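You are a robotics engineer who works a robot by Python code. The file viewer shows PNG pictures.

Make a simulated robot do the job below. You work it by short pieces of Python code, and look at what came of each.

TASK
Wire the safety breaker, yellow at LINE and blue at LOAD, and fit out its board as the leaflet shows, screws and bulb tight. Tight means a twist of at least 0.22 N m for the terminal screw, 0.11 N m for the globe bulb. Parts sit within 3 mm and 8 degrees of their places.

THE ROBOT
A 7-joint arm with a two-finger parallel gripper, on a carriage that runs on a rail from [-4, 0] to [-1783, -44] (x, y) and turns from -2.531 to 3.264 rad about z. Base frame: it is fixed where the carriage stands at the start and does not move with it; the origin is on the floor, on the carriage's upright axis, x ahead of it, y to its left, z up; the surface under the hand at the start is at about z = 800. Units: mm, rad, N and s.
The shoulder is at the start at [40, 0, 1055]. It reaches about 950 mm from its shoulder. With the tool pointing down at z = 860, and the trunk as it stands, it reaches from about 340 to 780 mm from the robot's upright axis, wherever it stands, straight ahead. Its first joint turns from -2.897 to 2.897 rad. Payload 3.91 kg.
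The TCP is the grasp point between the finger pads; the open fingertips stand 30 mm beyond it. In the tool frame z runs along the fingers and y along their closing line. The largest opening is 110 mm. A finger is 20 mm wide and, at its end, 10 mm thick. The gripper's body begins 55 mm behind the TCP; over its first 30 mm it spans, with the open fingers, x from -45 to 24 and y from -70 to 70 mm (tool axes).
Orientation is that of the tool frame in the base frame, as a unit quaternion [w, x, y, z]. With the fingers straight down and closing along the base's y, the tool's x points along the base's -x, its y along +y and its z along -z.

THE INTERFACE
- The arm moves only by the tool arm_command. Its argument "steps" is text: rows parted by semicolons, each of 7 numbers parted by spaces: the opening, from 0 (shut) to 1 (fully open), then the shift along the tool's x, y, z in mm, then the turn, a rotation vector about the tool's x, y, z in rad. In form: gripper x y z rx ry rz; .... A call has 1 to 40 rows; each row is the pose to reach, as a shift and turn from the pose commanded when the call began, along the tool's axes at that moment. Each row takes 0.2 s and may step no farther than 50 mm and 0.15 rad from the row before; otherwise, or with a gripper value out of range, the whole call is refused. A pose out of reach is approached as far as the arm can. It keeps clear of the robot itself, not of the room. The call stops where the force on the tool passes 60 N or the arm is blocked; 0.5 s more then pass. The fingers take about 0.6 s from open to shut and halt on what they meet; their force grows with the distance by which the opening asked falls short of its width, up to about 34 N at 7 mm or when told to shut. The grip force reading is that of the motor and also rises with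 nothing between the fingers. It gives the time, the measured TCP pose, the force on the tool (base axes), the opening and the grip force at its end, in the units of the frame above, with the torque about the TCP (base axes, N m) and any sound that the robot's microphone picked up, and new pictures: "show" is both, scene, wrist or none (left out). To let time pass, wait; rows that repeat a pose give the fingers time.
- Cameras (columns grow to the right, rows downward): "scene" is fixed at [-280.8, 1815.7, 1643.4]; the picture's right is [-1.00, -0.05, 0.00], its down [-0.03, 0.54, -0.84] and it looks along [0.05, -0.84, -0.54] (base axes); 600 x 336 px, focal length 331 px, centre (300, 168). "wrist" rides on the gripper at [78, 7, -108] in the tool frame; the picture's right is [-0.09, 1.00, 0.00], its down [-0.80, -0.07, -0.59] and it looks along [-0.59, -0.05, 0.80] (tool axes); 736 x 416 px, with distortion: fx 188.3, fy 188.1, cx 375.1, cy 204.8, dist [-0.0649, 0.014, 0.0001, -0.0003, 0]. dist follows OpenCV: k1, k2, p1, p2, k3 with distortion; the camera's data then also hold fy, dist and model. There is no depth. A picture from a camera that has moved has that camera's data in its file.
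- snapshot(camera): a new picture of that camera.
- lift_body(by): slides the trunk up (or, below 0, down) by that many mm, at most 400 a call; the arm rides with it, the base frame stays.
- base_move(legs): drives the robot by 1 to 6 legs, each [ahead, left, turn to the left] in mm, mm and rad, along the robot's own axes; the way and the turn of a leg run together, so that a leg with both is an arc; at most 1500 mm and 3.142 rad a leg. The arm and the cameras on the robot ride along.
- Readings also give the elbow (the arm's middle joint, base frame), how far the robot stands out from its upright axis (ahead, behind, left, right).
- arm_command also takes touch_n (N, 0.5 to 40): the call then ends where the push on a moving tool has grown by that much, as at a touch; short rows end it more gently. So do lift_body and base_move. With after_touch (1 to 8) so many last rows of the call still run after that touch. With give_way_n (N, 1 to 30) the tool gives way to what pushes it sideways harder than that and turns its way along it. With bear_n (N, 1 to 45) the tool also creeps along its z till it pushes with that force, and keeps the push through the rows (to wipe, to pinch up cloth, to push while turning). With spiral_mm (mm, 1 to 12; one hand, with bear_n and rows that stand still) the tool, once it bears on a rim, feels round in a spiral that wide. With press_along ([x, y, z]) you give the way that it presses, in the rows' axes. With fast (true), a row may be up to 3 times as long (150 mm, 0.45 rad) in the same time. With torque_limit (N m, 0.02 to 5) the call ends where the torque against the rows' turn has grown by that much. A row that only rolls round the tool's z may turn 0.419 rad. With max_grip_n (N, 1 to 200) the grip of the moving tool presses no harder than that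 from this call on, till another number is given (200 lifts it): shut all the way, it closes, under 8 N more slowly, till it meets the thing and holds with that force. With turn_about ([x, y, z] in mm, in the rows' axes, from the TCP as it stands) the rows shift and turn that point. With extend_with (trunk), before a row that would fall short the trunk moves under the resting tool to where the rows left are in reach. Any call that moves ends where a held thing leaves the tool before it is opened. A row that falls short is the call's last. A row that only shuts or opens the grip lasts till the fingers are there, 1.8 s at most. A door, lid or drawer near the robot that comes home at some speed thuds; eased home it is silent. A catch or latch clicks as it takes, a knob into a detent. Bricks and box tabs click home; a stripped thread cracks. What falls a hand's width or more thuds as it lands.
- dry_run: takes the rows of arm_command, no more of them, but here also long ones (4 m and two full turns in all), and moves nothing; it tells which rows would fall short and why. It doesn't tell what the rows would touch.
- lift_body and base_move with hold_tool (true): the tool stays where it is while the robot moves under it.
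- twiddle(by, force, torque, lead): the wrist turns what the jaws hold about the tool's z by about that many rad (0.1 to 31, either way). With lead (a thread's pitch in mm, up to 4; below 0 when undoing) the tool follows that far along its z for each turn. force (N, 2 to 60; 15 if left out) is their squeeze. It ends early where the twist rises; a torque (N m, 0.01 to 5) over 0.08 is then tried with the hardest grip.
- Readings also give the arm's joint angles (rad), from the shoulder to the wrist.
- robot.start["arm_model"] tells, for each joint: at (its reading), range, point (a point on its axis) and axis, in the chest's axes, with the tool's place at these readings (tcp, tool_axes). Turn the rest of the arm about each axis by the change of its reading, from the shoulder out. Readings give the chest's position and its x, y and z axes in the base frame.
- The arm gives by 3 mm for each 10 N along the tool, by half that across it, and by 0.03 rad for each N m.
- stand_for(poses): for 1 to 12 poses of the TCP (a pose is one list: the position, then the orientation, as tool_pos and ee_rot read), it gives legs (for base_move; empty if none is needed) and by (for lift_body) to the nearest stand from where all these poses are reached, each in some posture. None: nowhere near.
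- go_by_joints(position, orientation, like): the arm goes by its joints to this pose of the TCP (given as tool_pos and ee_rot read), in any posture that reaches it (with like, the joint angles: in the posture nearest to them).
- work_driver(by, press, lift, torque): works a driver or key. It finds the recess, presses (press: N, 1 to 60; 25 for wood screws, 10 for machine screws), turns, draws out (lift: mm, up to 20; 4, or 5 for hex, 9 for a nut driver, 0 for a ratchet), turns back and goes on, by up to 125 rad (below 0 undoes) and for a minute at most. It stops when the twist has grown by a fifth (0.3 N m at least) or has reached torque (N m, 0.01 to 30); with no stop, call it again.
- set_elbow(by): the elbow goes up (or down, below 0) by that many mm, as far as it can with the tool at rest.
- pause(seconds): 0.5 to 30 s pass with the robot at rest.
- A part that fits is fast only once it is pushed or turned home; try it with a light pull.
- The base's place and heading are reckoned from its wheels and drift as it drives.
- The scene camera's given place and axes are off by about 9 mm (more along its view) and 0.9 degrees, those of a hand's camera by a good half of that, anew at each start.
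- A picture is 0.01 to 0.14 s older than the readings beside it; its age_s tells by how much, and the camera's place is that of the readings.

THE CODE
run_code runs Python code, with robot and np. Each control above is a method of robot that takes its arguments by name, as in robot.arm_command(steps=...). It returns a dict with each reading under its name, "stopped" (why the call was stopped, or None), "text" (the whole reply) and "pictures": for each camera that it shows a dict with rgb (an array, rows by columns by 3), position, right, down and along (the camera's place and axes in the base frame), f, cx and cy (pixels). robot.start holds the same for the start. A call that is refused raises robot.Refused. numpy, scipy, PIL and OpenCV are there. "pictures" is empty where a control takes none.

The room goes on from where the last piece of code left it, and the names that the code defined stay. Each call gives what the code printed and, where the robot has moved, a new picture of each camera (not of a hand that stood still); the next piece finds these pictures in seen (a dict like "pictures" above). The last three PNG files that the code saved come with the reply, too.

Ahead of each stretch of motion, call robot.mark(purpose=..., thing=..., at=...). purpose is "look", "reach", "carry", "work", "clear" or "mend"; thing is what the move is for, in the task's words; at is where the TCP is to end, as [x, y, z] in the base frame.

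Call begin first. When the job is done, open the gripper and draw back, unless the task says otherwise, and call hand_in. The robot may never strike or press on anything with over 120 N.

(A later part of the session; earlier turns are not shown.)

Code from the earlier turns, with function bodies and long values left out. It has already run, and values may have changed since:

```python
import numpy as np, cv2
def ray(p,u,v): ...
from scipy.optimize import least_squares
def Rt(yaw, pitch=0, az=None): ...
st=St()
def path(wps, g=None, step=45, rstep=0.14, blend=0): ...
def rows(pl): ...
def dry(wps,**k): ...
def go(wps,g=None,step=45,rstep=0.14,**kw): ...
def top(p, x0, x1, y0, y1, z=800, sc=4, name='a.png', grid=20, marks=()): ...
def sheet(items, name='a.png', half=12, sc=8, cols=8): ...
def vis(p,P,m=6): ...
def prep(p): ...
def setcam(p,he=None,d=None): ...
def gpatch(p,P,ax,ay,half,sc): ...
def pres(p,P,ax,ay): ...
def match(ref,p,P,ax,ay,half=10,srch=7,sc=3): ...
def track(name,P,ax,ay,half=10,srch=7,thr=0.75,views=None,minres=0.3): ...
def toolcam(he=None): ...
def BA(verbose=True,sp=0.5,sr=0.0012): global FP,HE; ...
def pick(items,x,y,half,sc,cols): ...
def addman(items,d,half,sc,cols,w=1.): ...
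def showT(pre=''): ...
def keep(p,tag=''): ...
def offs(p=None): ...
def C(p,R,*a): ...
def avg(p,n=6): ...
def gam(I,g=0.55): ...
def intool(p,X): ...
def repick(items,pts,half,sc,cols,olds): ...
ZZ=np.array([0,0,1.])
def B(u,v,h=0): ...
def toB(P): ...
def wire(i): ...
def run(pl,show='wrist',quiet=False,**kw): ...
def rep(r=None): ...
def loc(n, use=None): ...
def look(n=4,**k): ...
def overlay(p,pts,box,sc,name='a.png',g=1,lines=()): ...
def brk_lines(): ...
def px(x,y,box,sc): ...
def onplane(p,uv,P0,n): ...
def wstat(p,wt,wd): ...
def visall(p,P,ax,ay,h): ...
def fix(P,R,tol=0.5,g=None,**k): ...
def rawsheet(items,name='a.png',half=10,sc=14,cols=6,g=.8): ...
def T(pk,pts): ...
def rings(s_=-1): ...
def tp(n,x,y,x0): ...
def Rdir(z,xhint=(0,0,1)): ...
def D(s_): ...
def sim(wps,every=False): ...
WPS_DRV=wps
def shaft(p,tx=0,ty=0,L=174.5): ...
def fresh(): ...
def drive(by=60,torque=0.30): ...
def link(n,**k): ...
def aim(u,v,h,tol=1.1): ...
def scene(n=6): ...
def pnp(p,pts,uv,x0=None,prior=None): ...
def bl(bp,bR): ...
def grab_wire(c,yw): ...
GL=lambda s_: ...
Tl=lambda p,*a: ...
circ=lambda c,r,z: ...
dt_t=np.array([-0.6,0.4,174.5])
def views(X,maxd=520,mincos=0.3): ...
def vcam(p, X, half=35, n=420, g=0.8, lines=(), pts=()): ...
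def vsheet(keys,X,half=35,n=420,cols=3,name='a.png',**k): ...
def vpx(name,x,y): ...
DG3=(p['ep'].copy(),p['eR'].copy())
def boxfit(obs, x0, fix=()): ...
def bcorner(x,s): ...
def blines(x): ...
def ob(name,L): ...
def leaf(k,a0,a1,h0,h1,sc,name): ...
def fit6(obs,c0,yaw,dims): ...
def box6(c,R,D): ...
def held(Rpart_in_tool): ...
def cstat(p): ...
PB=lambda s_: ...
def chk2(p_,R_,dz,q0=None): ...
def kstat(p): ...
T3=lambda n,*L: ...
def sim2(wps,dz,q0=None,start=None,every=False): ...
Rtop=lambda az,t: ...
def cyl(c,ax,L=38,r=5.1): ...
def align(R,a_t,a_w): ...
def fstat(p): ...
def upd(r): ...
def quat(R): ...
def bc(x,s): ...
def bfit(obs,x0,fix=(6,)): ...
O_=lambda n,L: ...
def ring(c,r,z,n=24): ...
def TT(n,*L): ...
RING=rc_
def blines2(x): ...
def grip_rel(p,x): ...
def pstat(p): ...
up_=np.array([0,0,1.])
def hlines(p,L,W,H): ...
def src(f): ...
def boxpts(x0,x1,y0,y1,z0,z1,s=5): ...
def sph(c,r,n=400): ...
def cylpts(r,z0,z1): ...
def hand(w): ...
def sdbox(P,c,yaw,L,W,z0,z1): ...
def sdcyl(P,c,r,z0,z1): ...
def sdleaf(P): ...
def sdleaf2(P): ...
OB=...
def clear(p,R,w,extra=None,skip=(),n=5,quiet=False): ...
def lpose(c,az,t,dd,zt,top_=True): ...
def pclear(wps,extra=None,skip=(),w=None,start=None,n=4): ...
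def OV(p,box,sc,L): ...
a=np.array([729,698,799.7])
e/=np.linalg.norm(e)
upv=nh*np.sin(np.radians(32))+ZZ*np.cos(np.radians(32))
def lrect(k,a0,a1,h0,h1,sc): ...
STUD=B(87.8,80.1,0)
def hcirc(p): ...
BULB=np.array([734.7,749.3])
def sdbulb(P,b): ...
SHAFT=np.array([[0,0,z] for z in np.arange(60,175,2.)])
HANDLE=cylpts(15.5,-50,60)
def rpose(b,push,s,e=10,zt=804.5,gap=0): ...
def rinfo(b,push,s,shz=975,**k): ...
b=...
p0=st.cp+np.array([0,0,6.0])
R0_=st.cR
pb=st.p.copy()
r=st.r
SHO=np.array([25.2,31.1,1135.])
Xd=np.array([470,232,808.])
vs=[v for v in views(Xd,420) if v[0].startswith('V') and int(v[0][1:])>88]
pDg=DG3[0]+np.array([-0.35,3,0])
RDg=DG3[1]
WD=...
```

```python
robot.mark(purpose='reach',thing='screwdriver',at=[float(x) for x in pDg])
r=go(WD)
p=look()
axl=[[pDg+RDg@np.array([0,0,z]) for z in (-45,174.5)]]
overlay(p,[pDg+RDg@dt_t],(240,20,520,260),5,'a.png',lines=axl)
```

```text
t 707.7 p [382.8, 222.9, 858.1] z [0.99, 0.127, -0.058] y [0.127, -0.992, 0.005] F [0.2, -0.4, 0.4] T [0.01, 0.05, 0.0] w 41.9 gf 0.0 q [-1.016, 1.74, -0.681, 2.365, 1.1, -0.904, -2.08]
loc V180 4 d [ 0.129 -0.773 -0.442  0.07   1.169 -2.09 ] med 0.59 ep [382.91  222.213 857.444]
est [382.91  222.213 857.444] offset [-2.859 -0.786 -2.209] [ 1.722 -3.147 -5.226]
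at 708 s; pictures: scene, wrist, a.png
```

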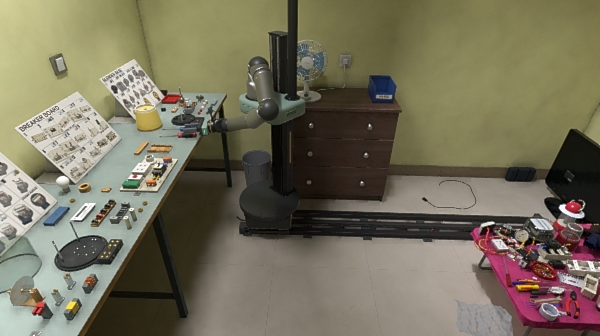

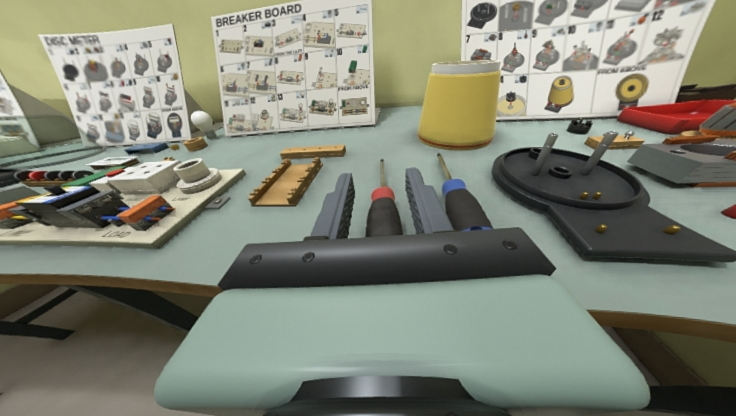

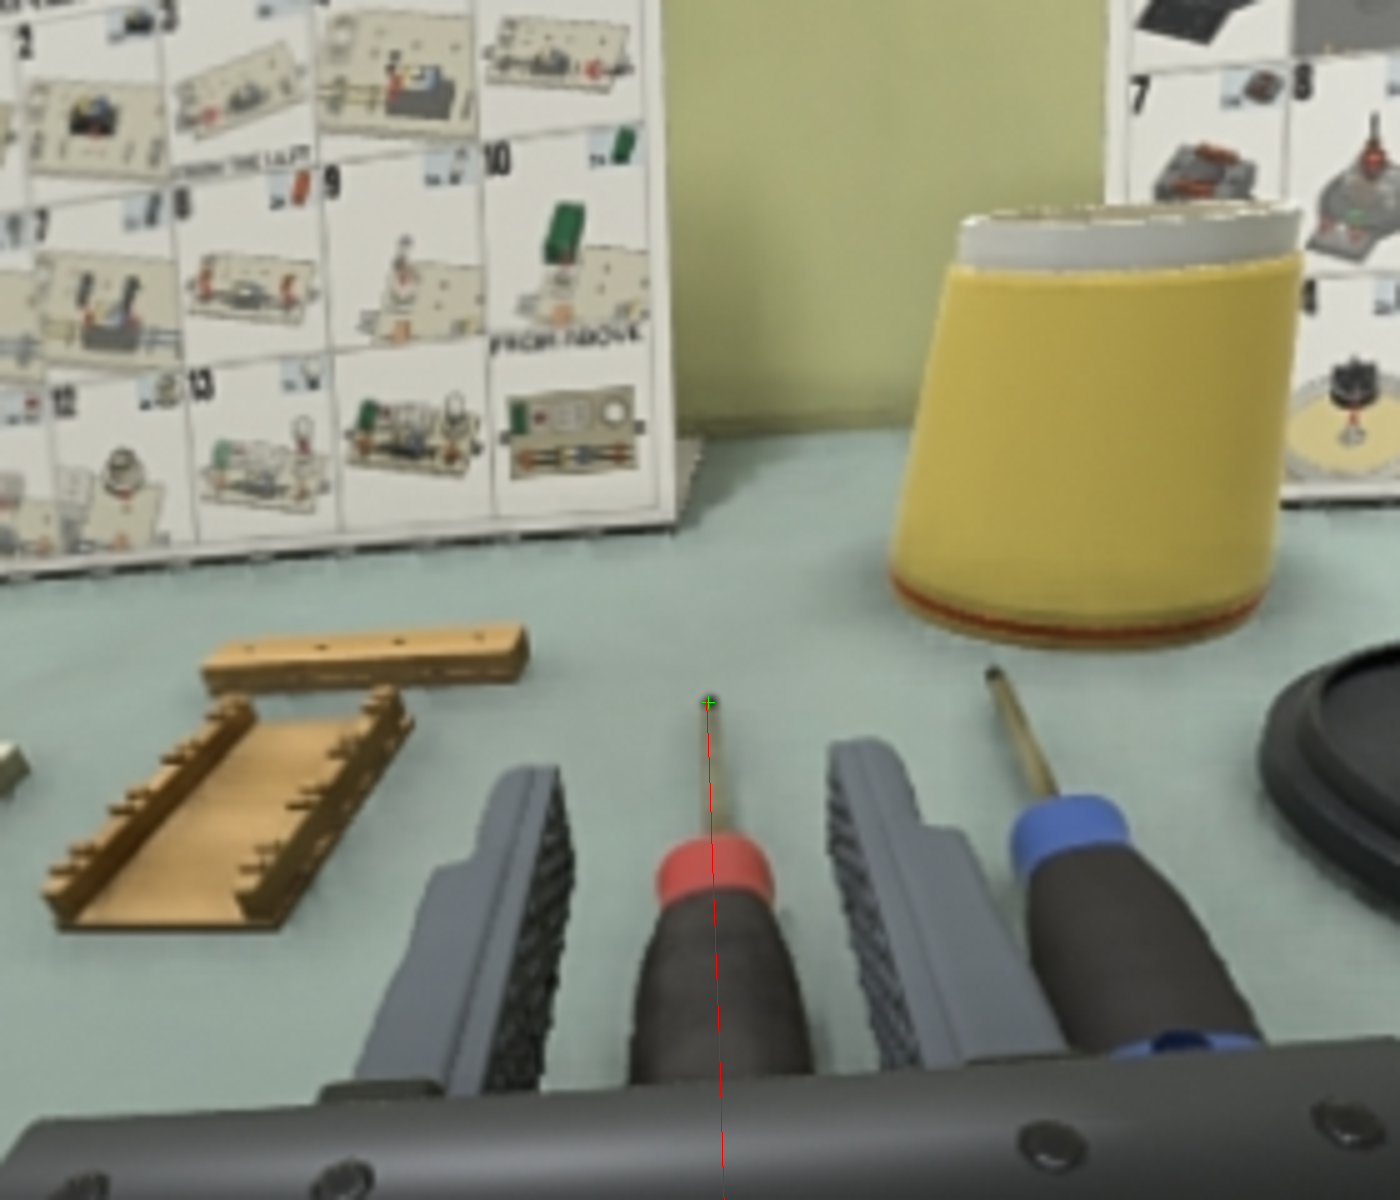

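```python
r=go([C(pDg+up_*12,RDg,0.38,14),C(pDg,RDg,0.38,5)],touch_n=5,show='wrist')
print(r['stopped'])
p=look(); print(intool(p,pDg),intool(p,pDg+RDg@dt_t))
```

```text
t 709.9 p [380.2, 220.7, 815.3] z [0.991, 0.123, -0.053] y [0.123, -0.992, 0.004] F [0.1, -0.4, -0.4] T [0.01, 0.0, -0.01] w 41.9 gf 0.2 q [-1.018, 1.817, -0.621, 2.265, 1.218, -0.897, -2.14]
None
loc V181 6 d [ 0.218 -0.573 -0.209  0.189  0.709 -1.731] med 0.25 ep [380.289 220.212 815.864]
est [380.289 220.212 815.864] offset [-3.097  0.43  -2.838] [ 3.269 -0.271 -4.836]
[-0.627 -1.238 -0.056] [ -1.694  -0.927 174.442]
at 710 s; pictures: scene, wrist
```

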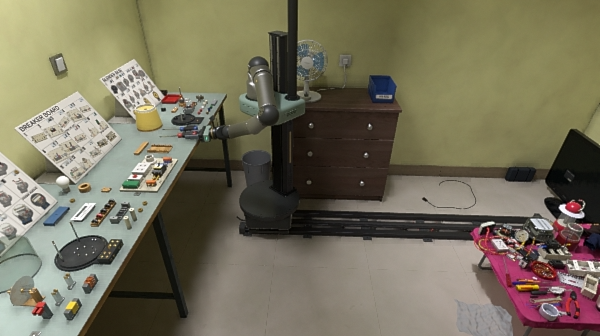

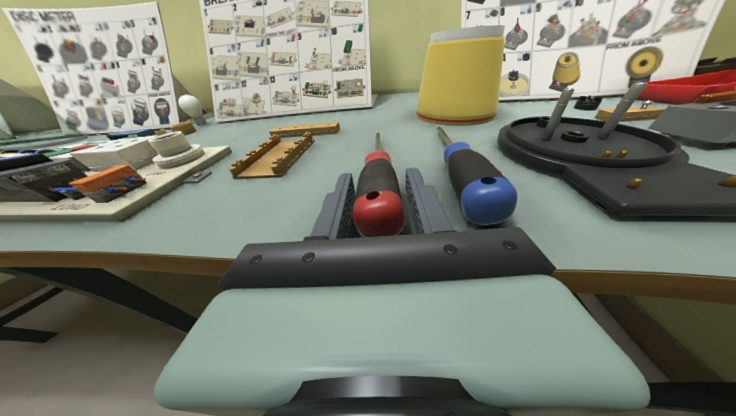

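```python
r=go([(st.cp+np.array([0,0.6,-0.3]),st.cR,0.38),(st.cp+np.array([0,0.6,-0.3]),st.cR,0)],max_grip_n=200)
p=look(); DG4=(p['ep'].copy(),p['eR'].copy()); DG4c=(st.cp.copy(),st.cR.copy())
overlay(p,[p['ep']+p['eR']@dt_t],(330,110,430,240),9,'a.png',lines=[[p['ep']+p['eR']@np.array([0,0,-40]),p['ep']+p['eR']@dt_t]])
OB['yellow']=lambda P:sdcyl(P,(664,110),70,799,922)
OB['bulb']=lambda P:sdbulb(P,BULB)
DRV=np.r_[HANDLE,np.array([[2.8*np.cos(t),2.8*np.sin(t),z] for z in np.arange(60,175,3.) for t in np.arange(0,6.28,1.05)])]
for push,s,gap in [(154,34,6),(156,34,6),(156,32,6),(156,34,8)]:
    p_,R=rpose(BULB,push,s,gap=gap); print(push,s,gap,end=' '); clear(p_,R,30,extra=DRV,skip=[('held','table')])
pK,RK=rpose(BULB,155,34,gap=6.5)
pK0=pK-RK[:,2]*62
WK=[(st.cp+np.array([3,0,42]),st.cR,0,15),(np.array([420,255,930.]),WPS_DRV[1][2] if len(WPS_DRV[1])>2 and np.ndim(WPS_DRV[1][2])==2 else WPS_DRV[1][1],0),
    (np.array([450,330,1020.]),Rt(2.2,0.85,az=0.1),0),(np.array([500,410,1075.]),Rt(0.7,0.62,az=0.6),0),(np.array([595,490,1085.]),Rt(-0.9,0.8,az=1.0),0),(pK0+up_*130,RK,0)]
sim(WK); pclear(WK,extra=DRV,w=30); dry(WK)
```

```text
t 710.8 p [379.3, 221.3, 815.0] z [0.992, 0.118, -0.054] y [0.119, -0.993, 0.005] F [0.0, -0.6, 0.0] T [0.01, 0.02, -0.03] w 32.9 gf 34.0 q [-1.018, 1.817, -0.62, 2.262, 1.222, -0.894, -2.145]
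loc V182 10 d [ 0.096 -0.498 -0.273  0.341  0.871 -1.405] med 0.49 ep [379.671 220.898 815.   ]
est [379.671 220.898 815.   ] offset [-2.479  0.344 -2.274] [ 3.367 -2.341 -1.678]
154 34 6 [(6.4, 'held', 'bulb'), (10.1, 'held', 'leaf'), (44.2, 'fing', 'leaf'), (52.5, 'held', 'ring'), (61.0, 'body', 'leaf')]
156 34 6 [(6.4, 'held', 'bulb'), (9.1, 'held', 'leaf'), (40.6, 'fing', 'leaf'), (53.8, 'held', 'ring'), (54.7, 'body', 'leaf')]
156 32 6 [(6.4, 'held', 'bulb'), (8.1, 'held', 'leaf'), (39.1, 'fing', 'leaf'), (52.2, 'body', 'leaf'), (53.3, 'held', 'ring')]
156 34 8 [(7.3, 'held', 'leaf'), (8.4, 'held', 'bulb'), (39.0, 'fing', 'leaf'), (53.1, 'body', 'leaf'), (55.7, 'held', 'ring')]
[380.191 221.242 854.725] [-1.022  1.746 -0.671  2.355  1.134 -0.892 -2.097] 0.0
[420. 255. 930.] [-0.914  1.412 -0.9    2.417  0.732 -0.754 -2.11 ] 0.0
[ 450.  330. 1020.] [-0.655  0.646 -0.87   2.232  0.617 -0.206 -1.901] 0.0
[ 500.  410. 1075.] [-0.502  0.651 -0.929  1.872  1.246  0.446 -1.02 ] 0.0
[ 595.  490. 1085.] [-0.213  0.87  -0.818  1.465  1.598  0.741  0.459] 0.0
[ 676.275  571.241 1066.749] [ 0.029  1.152 -0.674  0.912  1.689  0.778  1.714] 0.0
worst 0.0 rows 48
[380. 221. 855.] wrist 374.9 [(4.9, 'held', 'table'), (11.9, 'fing', 'table'), (23.3, 'body', 'table'), (27.3, 'block', 'table')]
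[420. 255. 930.] wrist 346.1 [(32.4, 'block', 'table'), (44.7, 'held', 'table'), (47.2, 'body', 'table'), (52.1, 'fing', 'table')]
[ 450.  330. 1020.] wrist 393.1 [(80.9, 'held', 'srack'), (84.9, 'held', 'wrack'), (91.8, 'held', 'table'), (100.9, 'held', 'yellow')]
[ 500.  410. 1075.] wrist 500.3 [(87.3, 'held', 'wrack'), (87.9, 'held', 'srack'), (103.2, 'held', 'table'), (121.8, 'held', 'board')]
[ 595.  490. 1085.] wrist 601.2 [(121.9, 'held', 'srack'), (127.7, 'held', 'wrack'), (128.0, 'held', 'holder'), (131.3, 'held', 'board')]
[ 676.  571. 1067.] wrist 697.7 [(79.2, 'held', 'leaf'), (101.1, 'held', 'bulb'), (141.8, 'held', 'leaf2'), (149.2, 'fing', 'leaf')]
would fall short: row 29, 30 (row 29: joint 2, 7 at its end (1 is at the shoulder); short by 1.0 mm and 0.384 rad; another posture of the arm reaches the last pose; with extend_with the robot looks for a place from which the rows are in reach)
at 711 s; pictures: scene, wrist, a.png
```

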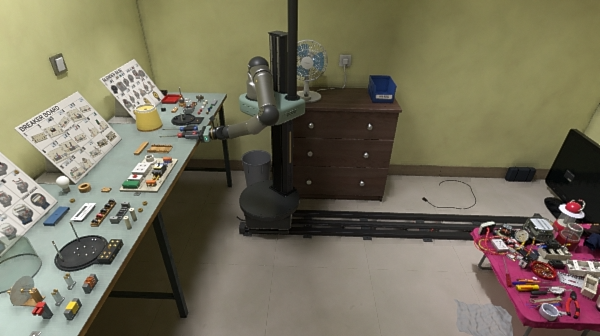

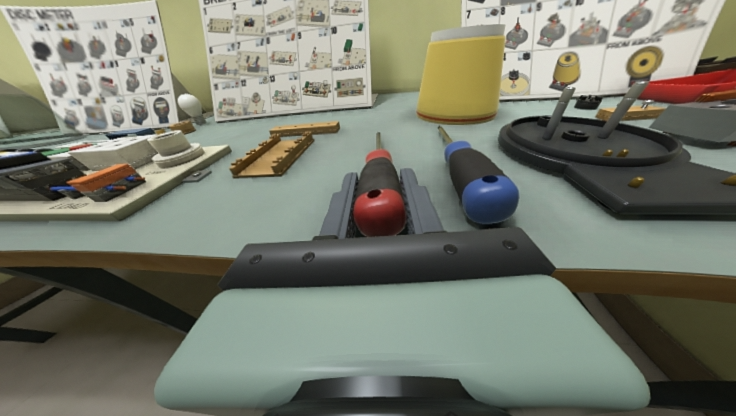

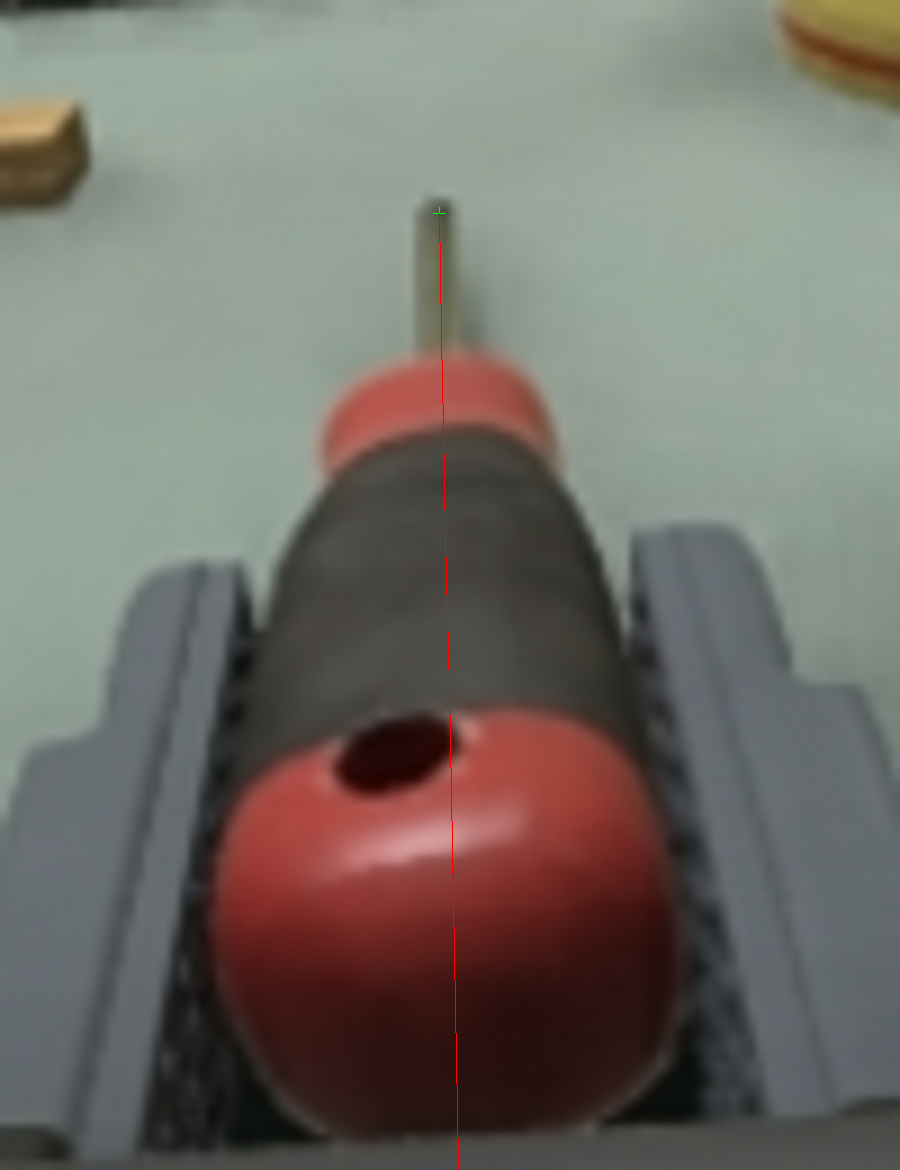

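```python
def simq(wps): 
    pl=path(wps); return len(pl)
cands={
 'A':[(st.cp+np.array([3,0,42]),st.cR,0,15),(np.array([420,255,930.]),Rtop(0.2,1.45),0),(np.array([480,350,1010.]),Rtop(0.6,1.45),0),(np.array([570,470,1060.]),Rtop(1.0,1.3),0),(pK0+up_*130,RK,0)],
 'B':[(st.cp+np.array([3,0,42]),st.cR,0,15),(np.array([410,265,925.]),Rtop(0.35,1.47),0),(np.array([450,370,985.]),Rtop(0.9,1.42),0),(np.array([560,480,1045.]),Rtop(1.15,1.2),0),(pK0+up_*130,RK,0)],
}
for k,Wk in cands.items():
    print(k); sim(Wk); dry(Wk)
```

```text
A
[380.191 221.242 854.725] [-1.022  1.746 -0.671  2.355  1.134 -0.892 -2.097] 0.0
[420. 255. 930.] [-0.925  1.558 -0.9    2.442  0.698 -0.949 -2.006] 0.0
[ 480.  350. 1010.] [-0.77   1.447 -1.181  2.314  0.173 -1.242 -1.921] 0.0
[ 570.  470. 1060.] [-0.515  1.383 -1.349  1.81  -0.354 -1.312 -1.771] 0.0
[ 676.275  571.241 1066.749] [-0.14   1.448 -1.456  0.912 -0.834 -1.104 -1.246] 0.0
worst 0.0 rows 18
every row is in reach
B
[380.191 221.242 854.725] [-1.022  1.746 -0.671  2.355  1.134 -0.892 -2.097] 0.0
[410. 265. 925.] [-0.937  1.644 -0.892  2.461  0.659 -1.111 -1.905] 0.0
[450. 370. 985.] [-0.761  1.662 -1.238  2.305  0.142 -1.569 -1.754] 0.0
[ 560.  480. 1045.] [-0.497  1.593 -1.543  1.747 -0.343 -1.506 -1.571] 0.0
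[ 676.275  571.241 1066.749] [-0.141  1.551 -1.672  0.912 -0.657 -1.177 -1.158] 0.0
worst 0.0 rows 17
every row is in reach
at 711 s; pictures: scene, wrist
```

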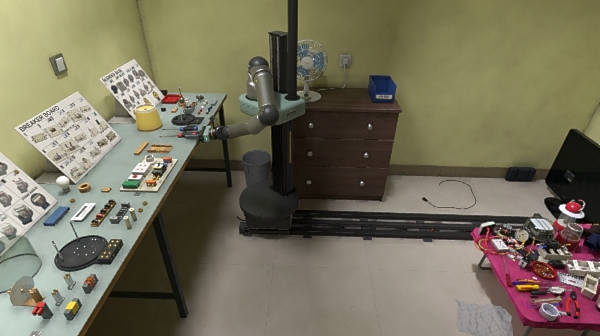

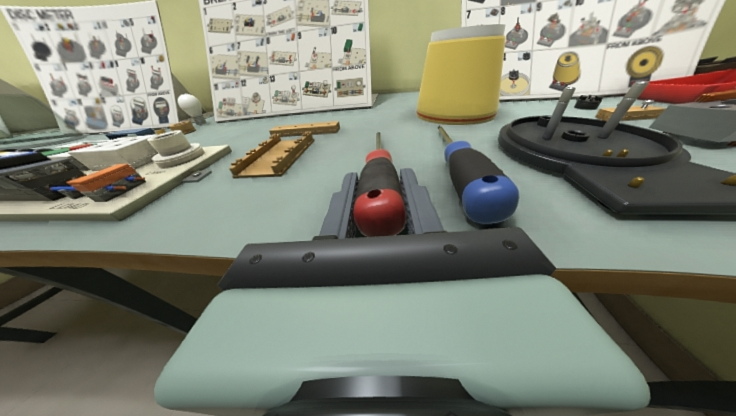

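```python
WA_=cands['A']; WA_[-1]=(pK0+up_*150,RK,0); WA_[-2]=(np.array([570,470,1065.]),Rtop(1.0,1.3),0)
pclear(WA_,extra=DRV,w=33); dry(WA_)
robot.mark(purpose='carry',thing='screwdriver',at=[float(x) for x in pK0+up_*20])
r=go(WA_,show='none'); print(r['stopped'],r['elbow'])
def trunk(by,**k):
    pb=st.p.copy(); upd(robot.lift_body(by=by,**k)); r=st.r
    if not k.get('hold_tool'): st.cp=st.cp+np.array([0,0,st.p[2]-pb[2]])
    SHO[2]=r['chest position'][2]-1 if 'chest position' in r else SHO[2]+by
    print('trunk',r['stopped'],st.p,'shoulder',SHO[2],r['elbow'],r['joint angles'])
if not r['stopped']: trunk(-130)
p=fresh()
tipw=lambda p: p['ep']+p['eR']@dt_t
print('tip',tipw(p))
```

```text
[380. 221. 855.] wrist 374.9 [(4.9, 'held', 'table'), (11.9, 'fing', 'table'), (23.3, 'body', 'table'), (27.3, 'block', 'table')]
[420. 255. 930.] wrist 346.0 [(31.4, 'block', 'table'), (45.4, 'held', 'table'), (46.5, 'body', 'table'), (52.6, 'fing', 'table')]
[ 480.  350. 1010.] wrist 366.0 [(98.4, 'held', 'srack'), (98.9, 'block', 'table'), (99.3, 'held', 'wrack'), (104.1, 'fing', 'wrack')]
[ 570.  470. 1065.] wrist 516.2 [(154.5, 'block', 'wrack'), (169.0, 'held', 'wrack'), (173.0, 'held', 'leaf'), (175.3, 'body', 'wrack')]
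[ 676.  571. 1087.] wrist 699.3 [(89.8, 'held', 'leaf'), (119.7, 'held', 'bulb'), (148.2, 'held', 'leaf2'), (158.7, 'fing', 'leaf')]
every row is in reach
t 715.0 p [675.3, 571.9, 1089.5] z [0.35, 0.751, -0.56] y [0.907, -0.421, 0.004] F [-0.2, -0.8, -0.4] T [-0.09, -0.01, -0.01] w 32.9 gf 34.2 q [-0.138, 1.386, -1.417, 0.902, -0.916, -1.101, -1.232]
None [252.1, 331.2, 1195.5]
trunk None [675.2 572.4 960. ] shoulder 1001.7 [253.1, 330.7, 1067.2] [-0.134, 1.386, -1.415, 0.895, -0.918, -1.101, -1.227]
loc V183 25 d [-0.101  0.246 -0.602  0.455 -1.419  1.049] med 0.76 ep [675.359 572.125 960.025]
est [675.359 572.125 960.025] offset [ 0.916 -0.884 -2.776] [ 1.169  1.764 -3.451]
tip [736.441 702.861 861.904]
at 717 s; pictures: scene, wrist
```

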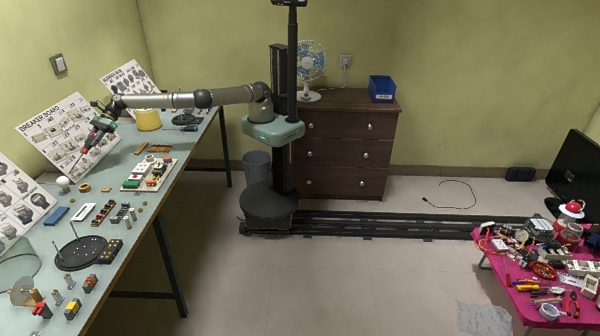

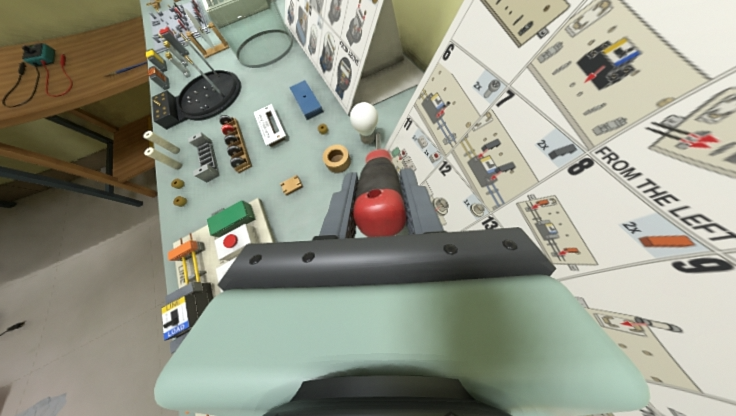

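```python
def bulb_lines(p,b):
    c=np.r_[b,853.4]; v=c-p['position']; v/=np.linalg.norm(v); e1=np.cross(v,ZZ); e1/=np.linalg.norm(e1); e2=np.cross(v,e1)
    return [[c+22.7*(np.cos(t)*e1+np.sin(t)*e2) for t in np.linspace(0,2*np.pi,37)],circ(b,13,802)]
LEAFL=[[a+e*100,a,a+upv*100]]
def showrake(p,b,box=(300,80,440,200),sc=10):
    overlay(p,[tipw(p),tipw(p)*np.array([1,1,0])+ZZ*799.7],box,sc,'a.png',g=0.8,lines=bulb_lines(p,b)+[circ(RING,22.2,820.9)]+LEAFL)
showrake(p,BULB)
```

```text
at 717 s; pictures: a.png
```

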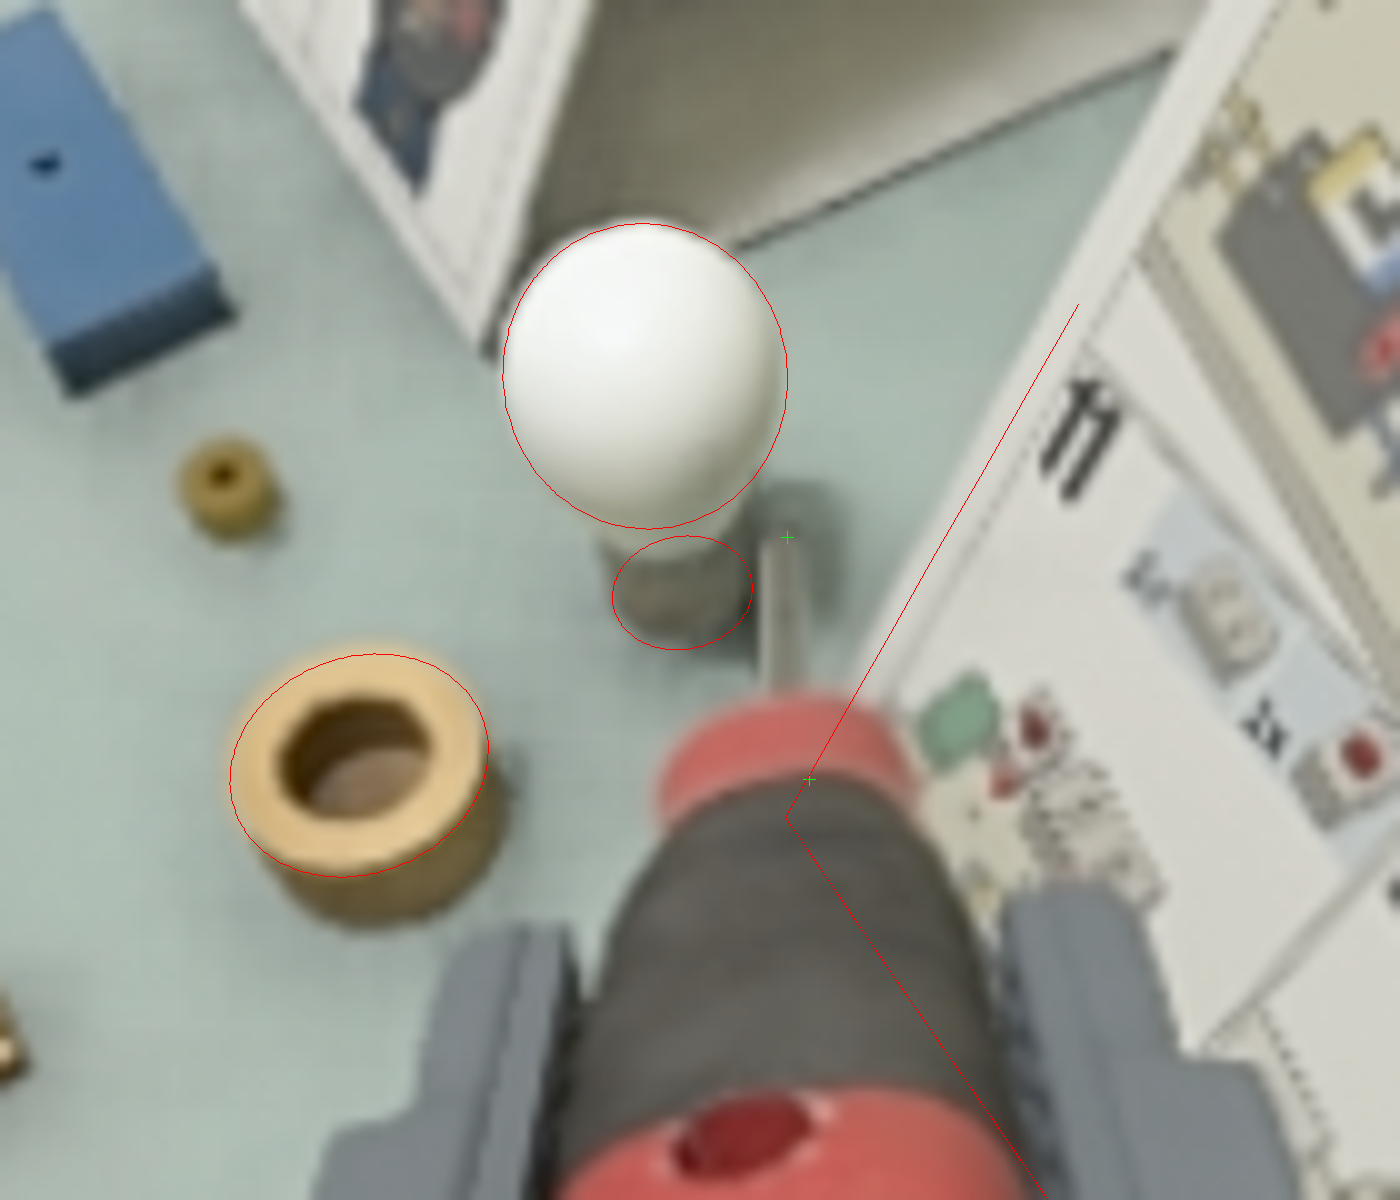

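```python
vsheet(['V168','V172','V166','V183','V131','V150'],np.array([745,700,825.]),half=50,n=520,cols=3,name='b.png',lines=LEAFL)
```

```text
at 717 s; pictures: b.png
```

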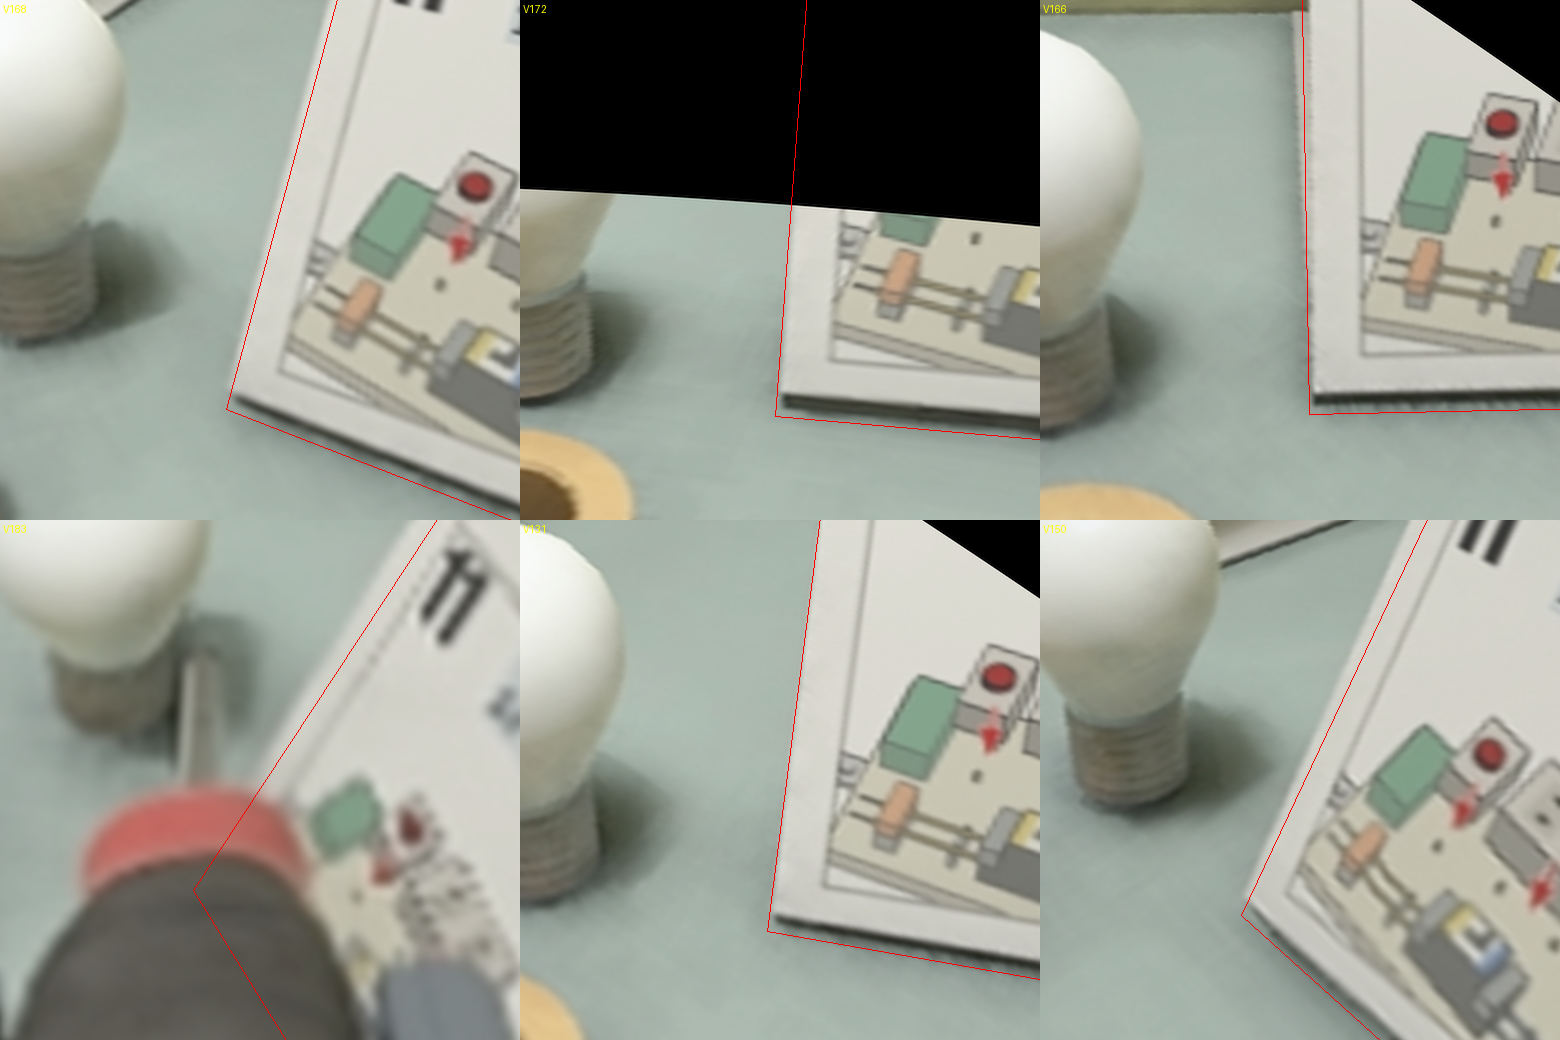

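```python
cn=TT('b.png',(233,394),(782,394),(1314,393),(773,913),(1248,901))
ee=[vpx('b.png',*q) for q in [(327,2),(418,522),(268,755),(819,522),(1410,522),(792,210)]]
def res(x):
    d=np.array([np.sin(x[0]),x[1],np.cos(x[0])]); d/=np.linalg.norm(d); out=[]
    for p_,u,v in ee:
        rr=np.array(ray(p_,u,v)); rr=rr[-3:] if rr.ndim==1 else rr[-1]
        n=np.cross(rr,d); n/=np.linalg.norm(n); out.append((p_['position']-cn)@n)
    return out
f_=least_squares(res,[0.5,0.02]); print(np.degrees(f_.x[0]),f_.x[1],np.round(f_.fun,2))
LA=f_.x[0]
def sdleaf(P):
    e=np.array([16,-418,0.]); e/=np.linalg.norm(e); nh=np.array([-e[1],e[0],0]); uv_=nh*np.sin(LA)+ZZ*np.cos(LA); n=-nh*np.cos(LA)+ZZ*np.sin(LA)
    q=np.c_[(P-cn)@e-209,(P-cn)@uv_-150,(P-cn)@n+1.5]; d=np.abs(q)-np.array([209,150,1.5]); return np.linalg.norm(np.maximum(d,0),axis=1)+np.minimum(d.max(1),0)
OB['leaf']=sdleaf
for push,s,gap in [(152,34,6),(154,34,6),(155,34,6.5),(154,34,5)]:
    p_,R=rpose(BULB,push,s,gap=gap); print(push,s,gap,end=' '); clear(p_,R,33,extra=DRV,skip=[('held','table')])
```

```text
[730.02 697.02 804.06] B [-89.63 335.38  -7.59] [[0.2, -0.5], [-0.5, -0.1], [-0.1, 0.4], [-0.0, 0.2], [-0.1, -0.1]]
29.554643864745856 0.0263292467337085 [-0.23  0.46 -1.08  0.23  0.03 -0.19]
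152 34 6 [(6.4, 'held', 'bulb'), (10.6, 'held', 'leaf'), (44.3, 'fing', 'leaf'), (51.2, 'held', 'ring'), (63.6, 'body', 'leaf')]
154 34 6 [(6.4, 'held', 'bulb'), (9.7, 'held', 'leaf'), (40.6, 'fing', 'leaf'), (52.5, 'held', 'ring'), (57.1, 'body', 'leaf')]
155 34 6.5 [(6.9, 'held', 'bulb'), (8.8, 'held', 'leaf'), (38.3, 'fing', 'leaf'), (53.5, 'body', 'leaf'), (53.6, 'held', 'ring')]
154 34 5 [(5.4, 'held', 'bulb'), (10.5, 'held', 'leaf'), (41.3, 'fing', 'leaf'), (51.6, 'held', 'ring'), (57.9, 'body', 'leaf')]
at 717 s; pictures: none, as the robot has not moved
```

```python
pK,RK=rpose(BULB,154,34,gap=6.5,e=11,zt=806.5)
W=[C(pK-RK[:,2]*52+up_*4,RK,0,12),C(pK-RK[:,2]*10,RK,0,9),C(pK,RK,0,4)]
pclear(W,extra=DRV,w=33,skip=[('held','table')])
robot.mark(purpose='reach',thing='globe bulb',at=[float(x) for x in pK])
r=go(W,touch_n=2.5); print(r['stopped'])
p=look(); print('tip',tipw(p),'want',pK+RK@np.array([0,0,174.5]))
showrake(p,BULB,box=(300,60,440,190))
```

```text
[678. 580. 934.] wrist 702.4 [(9.3, 'held', 'leaf'), (18.8, 'held', 'bulb'), (55.3, 'held', 'ring'), (72.7, 'fing', 'leaf')]
[693. 611. 907.] wrist 731.5 [(7.8, 'held', 'leaf'), (8.4, 'held', 'bulb'), (44.8, 'fing', 'leaf'), (54.3, 'held', 'ring')]
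[697. 619. 901.] wrist 738.7 [(7.8, 'held', 'leaf'), (8.3, 'held', 'bulb'), (38.6, 'fing', 'leaf'), (54.3, 'held', 'ring')]
t 720.9 p [695.6, 617.3, 902.3] z [0.361, 0.742, -0.564] y [0.9, -0.436, 0.002] F [-0.4, -0.5, -0.5] T [-0.07, 0.03, 0.0] w 32.9 gf 33.7 q [0.038, 1.511, -1.408, 0.456, -0.963, -0.888, -1.018]
None
loc V184 12 d [-0.078  0.105  0.354  0.035 -0.037  0.351] med 0.21 ep [695.16  617.831 902.829]
est [695.16  617.831 902.829] offset [ 1.904  0.67  -1.525] [ 7.283  1.864 -6.198]
tip [758.446 746.952 803.968] want [759.565 749.411 806.5  ]
at 721 s; pictures: scene, wrist, a.png
```

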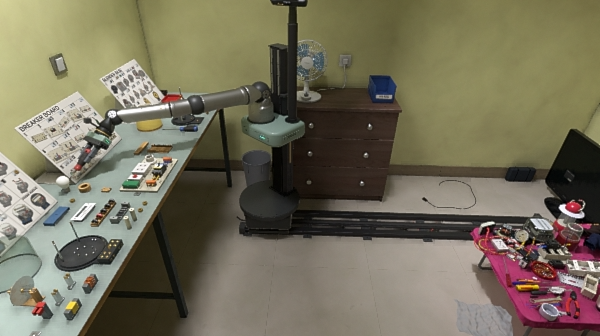

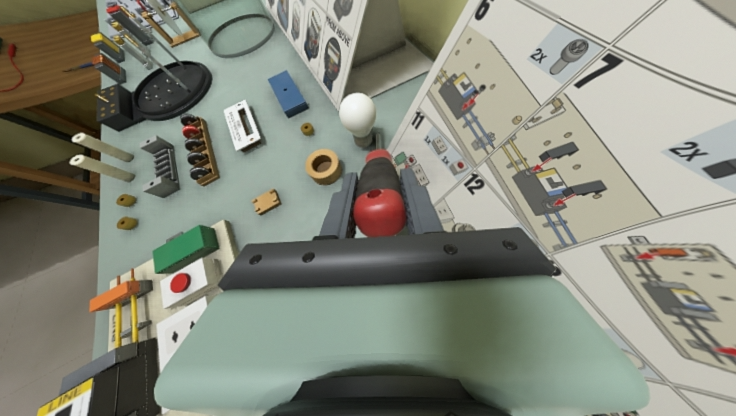

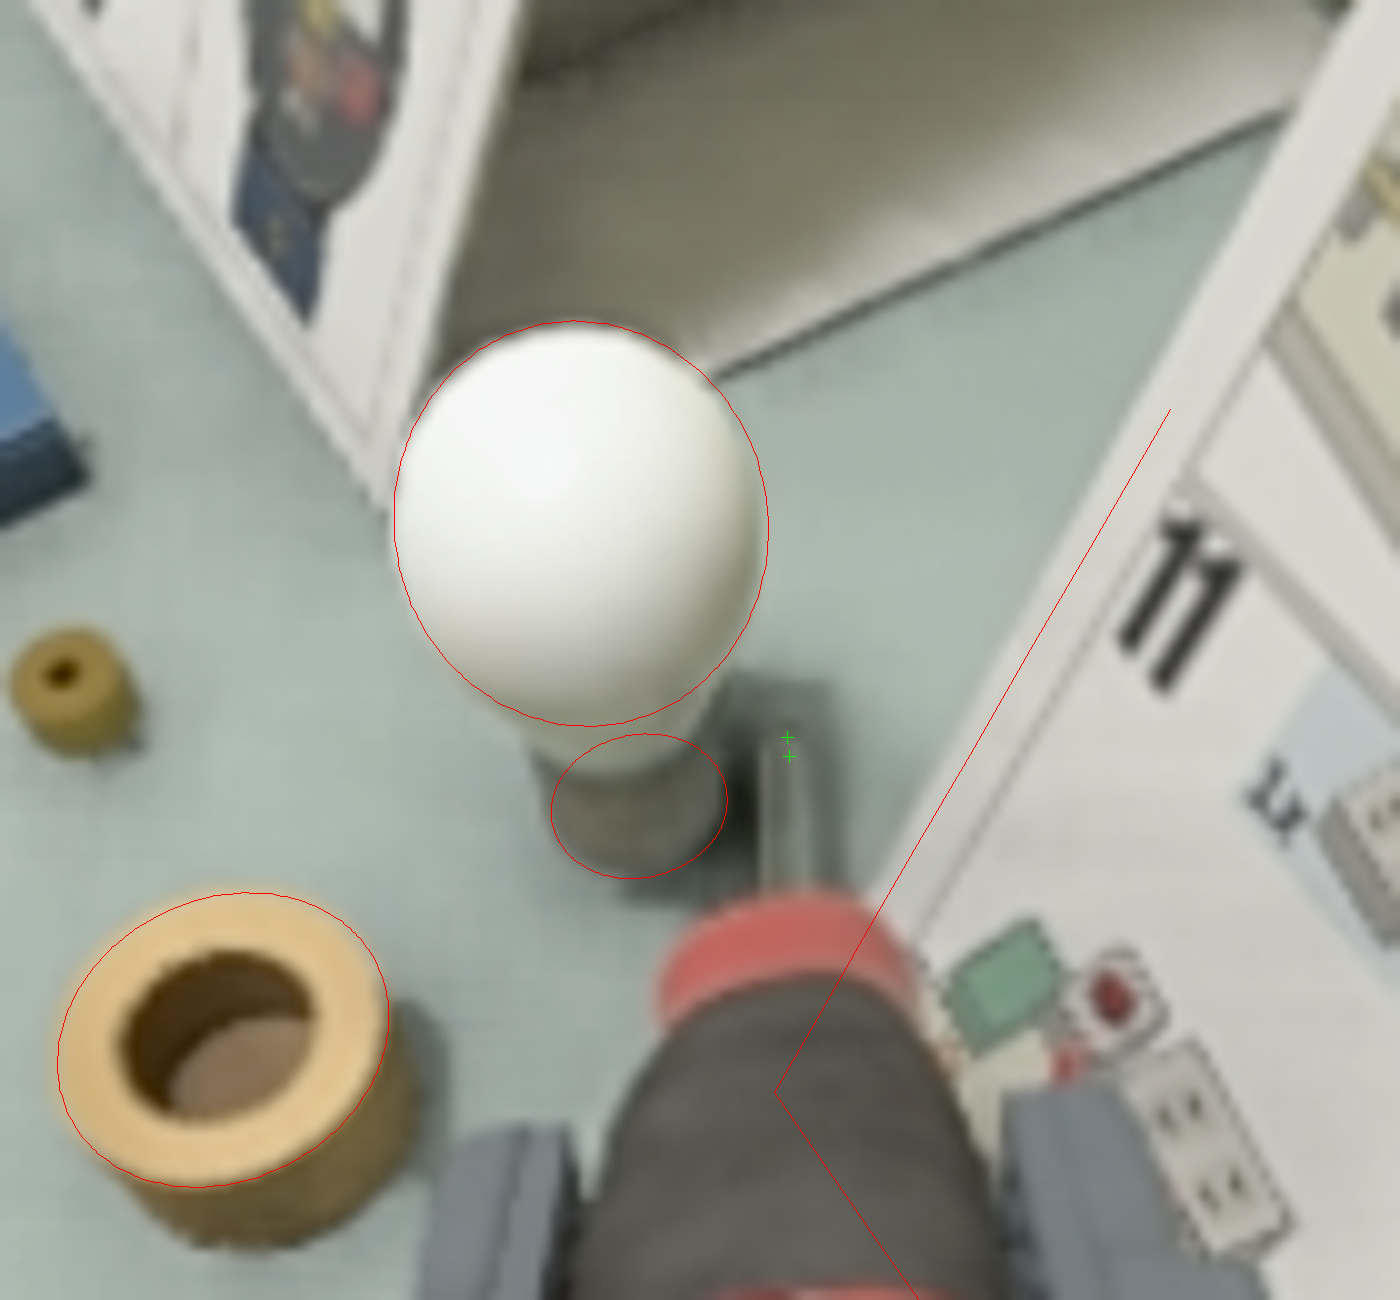

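```python
dv=lambda az: np.array([np.cos(np.radians(az)),np.sin(np.radians(az))])
b1=BULB+20*dv(154)
p1,R1=rpose(b1,154,34,e=10.5,zt=804.8)
pc0,_=rpose(BULB+2*dv(154),154,34,e=10,zt=804.8)
robot.mark(purpose='work',thing='globe bulb',at=[float(x) for x in p1])
r=go([C(pc0,R1,0,2.2),C(p1,R1,0,3)],touch_n=3); print(r['stopped'])
p=look(); print('tip',tipw(p),'want',p1+R1@np.array([0,0,174.5]))
showrake(p,b1,box=(300,60,440,190))
```

```text
t 723.6 p [671.4, 632.4, 903.5] z [0.367, 0.745, -0.558] y [0.896, -0.444, -0.002] F [0.3, 0.9, -0.8] T [-0.03, 0.05, 0.0] w 32.9 gf 34.2 q [-0.079, 1.492, -1.389, 0.63, -0.941, -0.901, -1.08]
None
loc V185 11 d [-0.059 -0.682 -0.34  -0.109  0.17  -0.329] med 0.1 ep [672.367 631.914 902.913]
est [672.367 631.914 902.913] offset [ 1.647 -0.691 -2.059] [5.034 0.053 0.311]
tip [736.665 761.267 805.013] want [735.528 760.578 804.8  ]
at 724 s; pictures: scene, wrist, a.png
```

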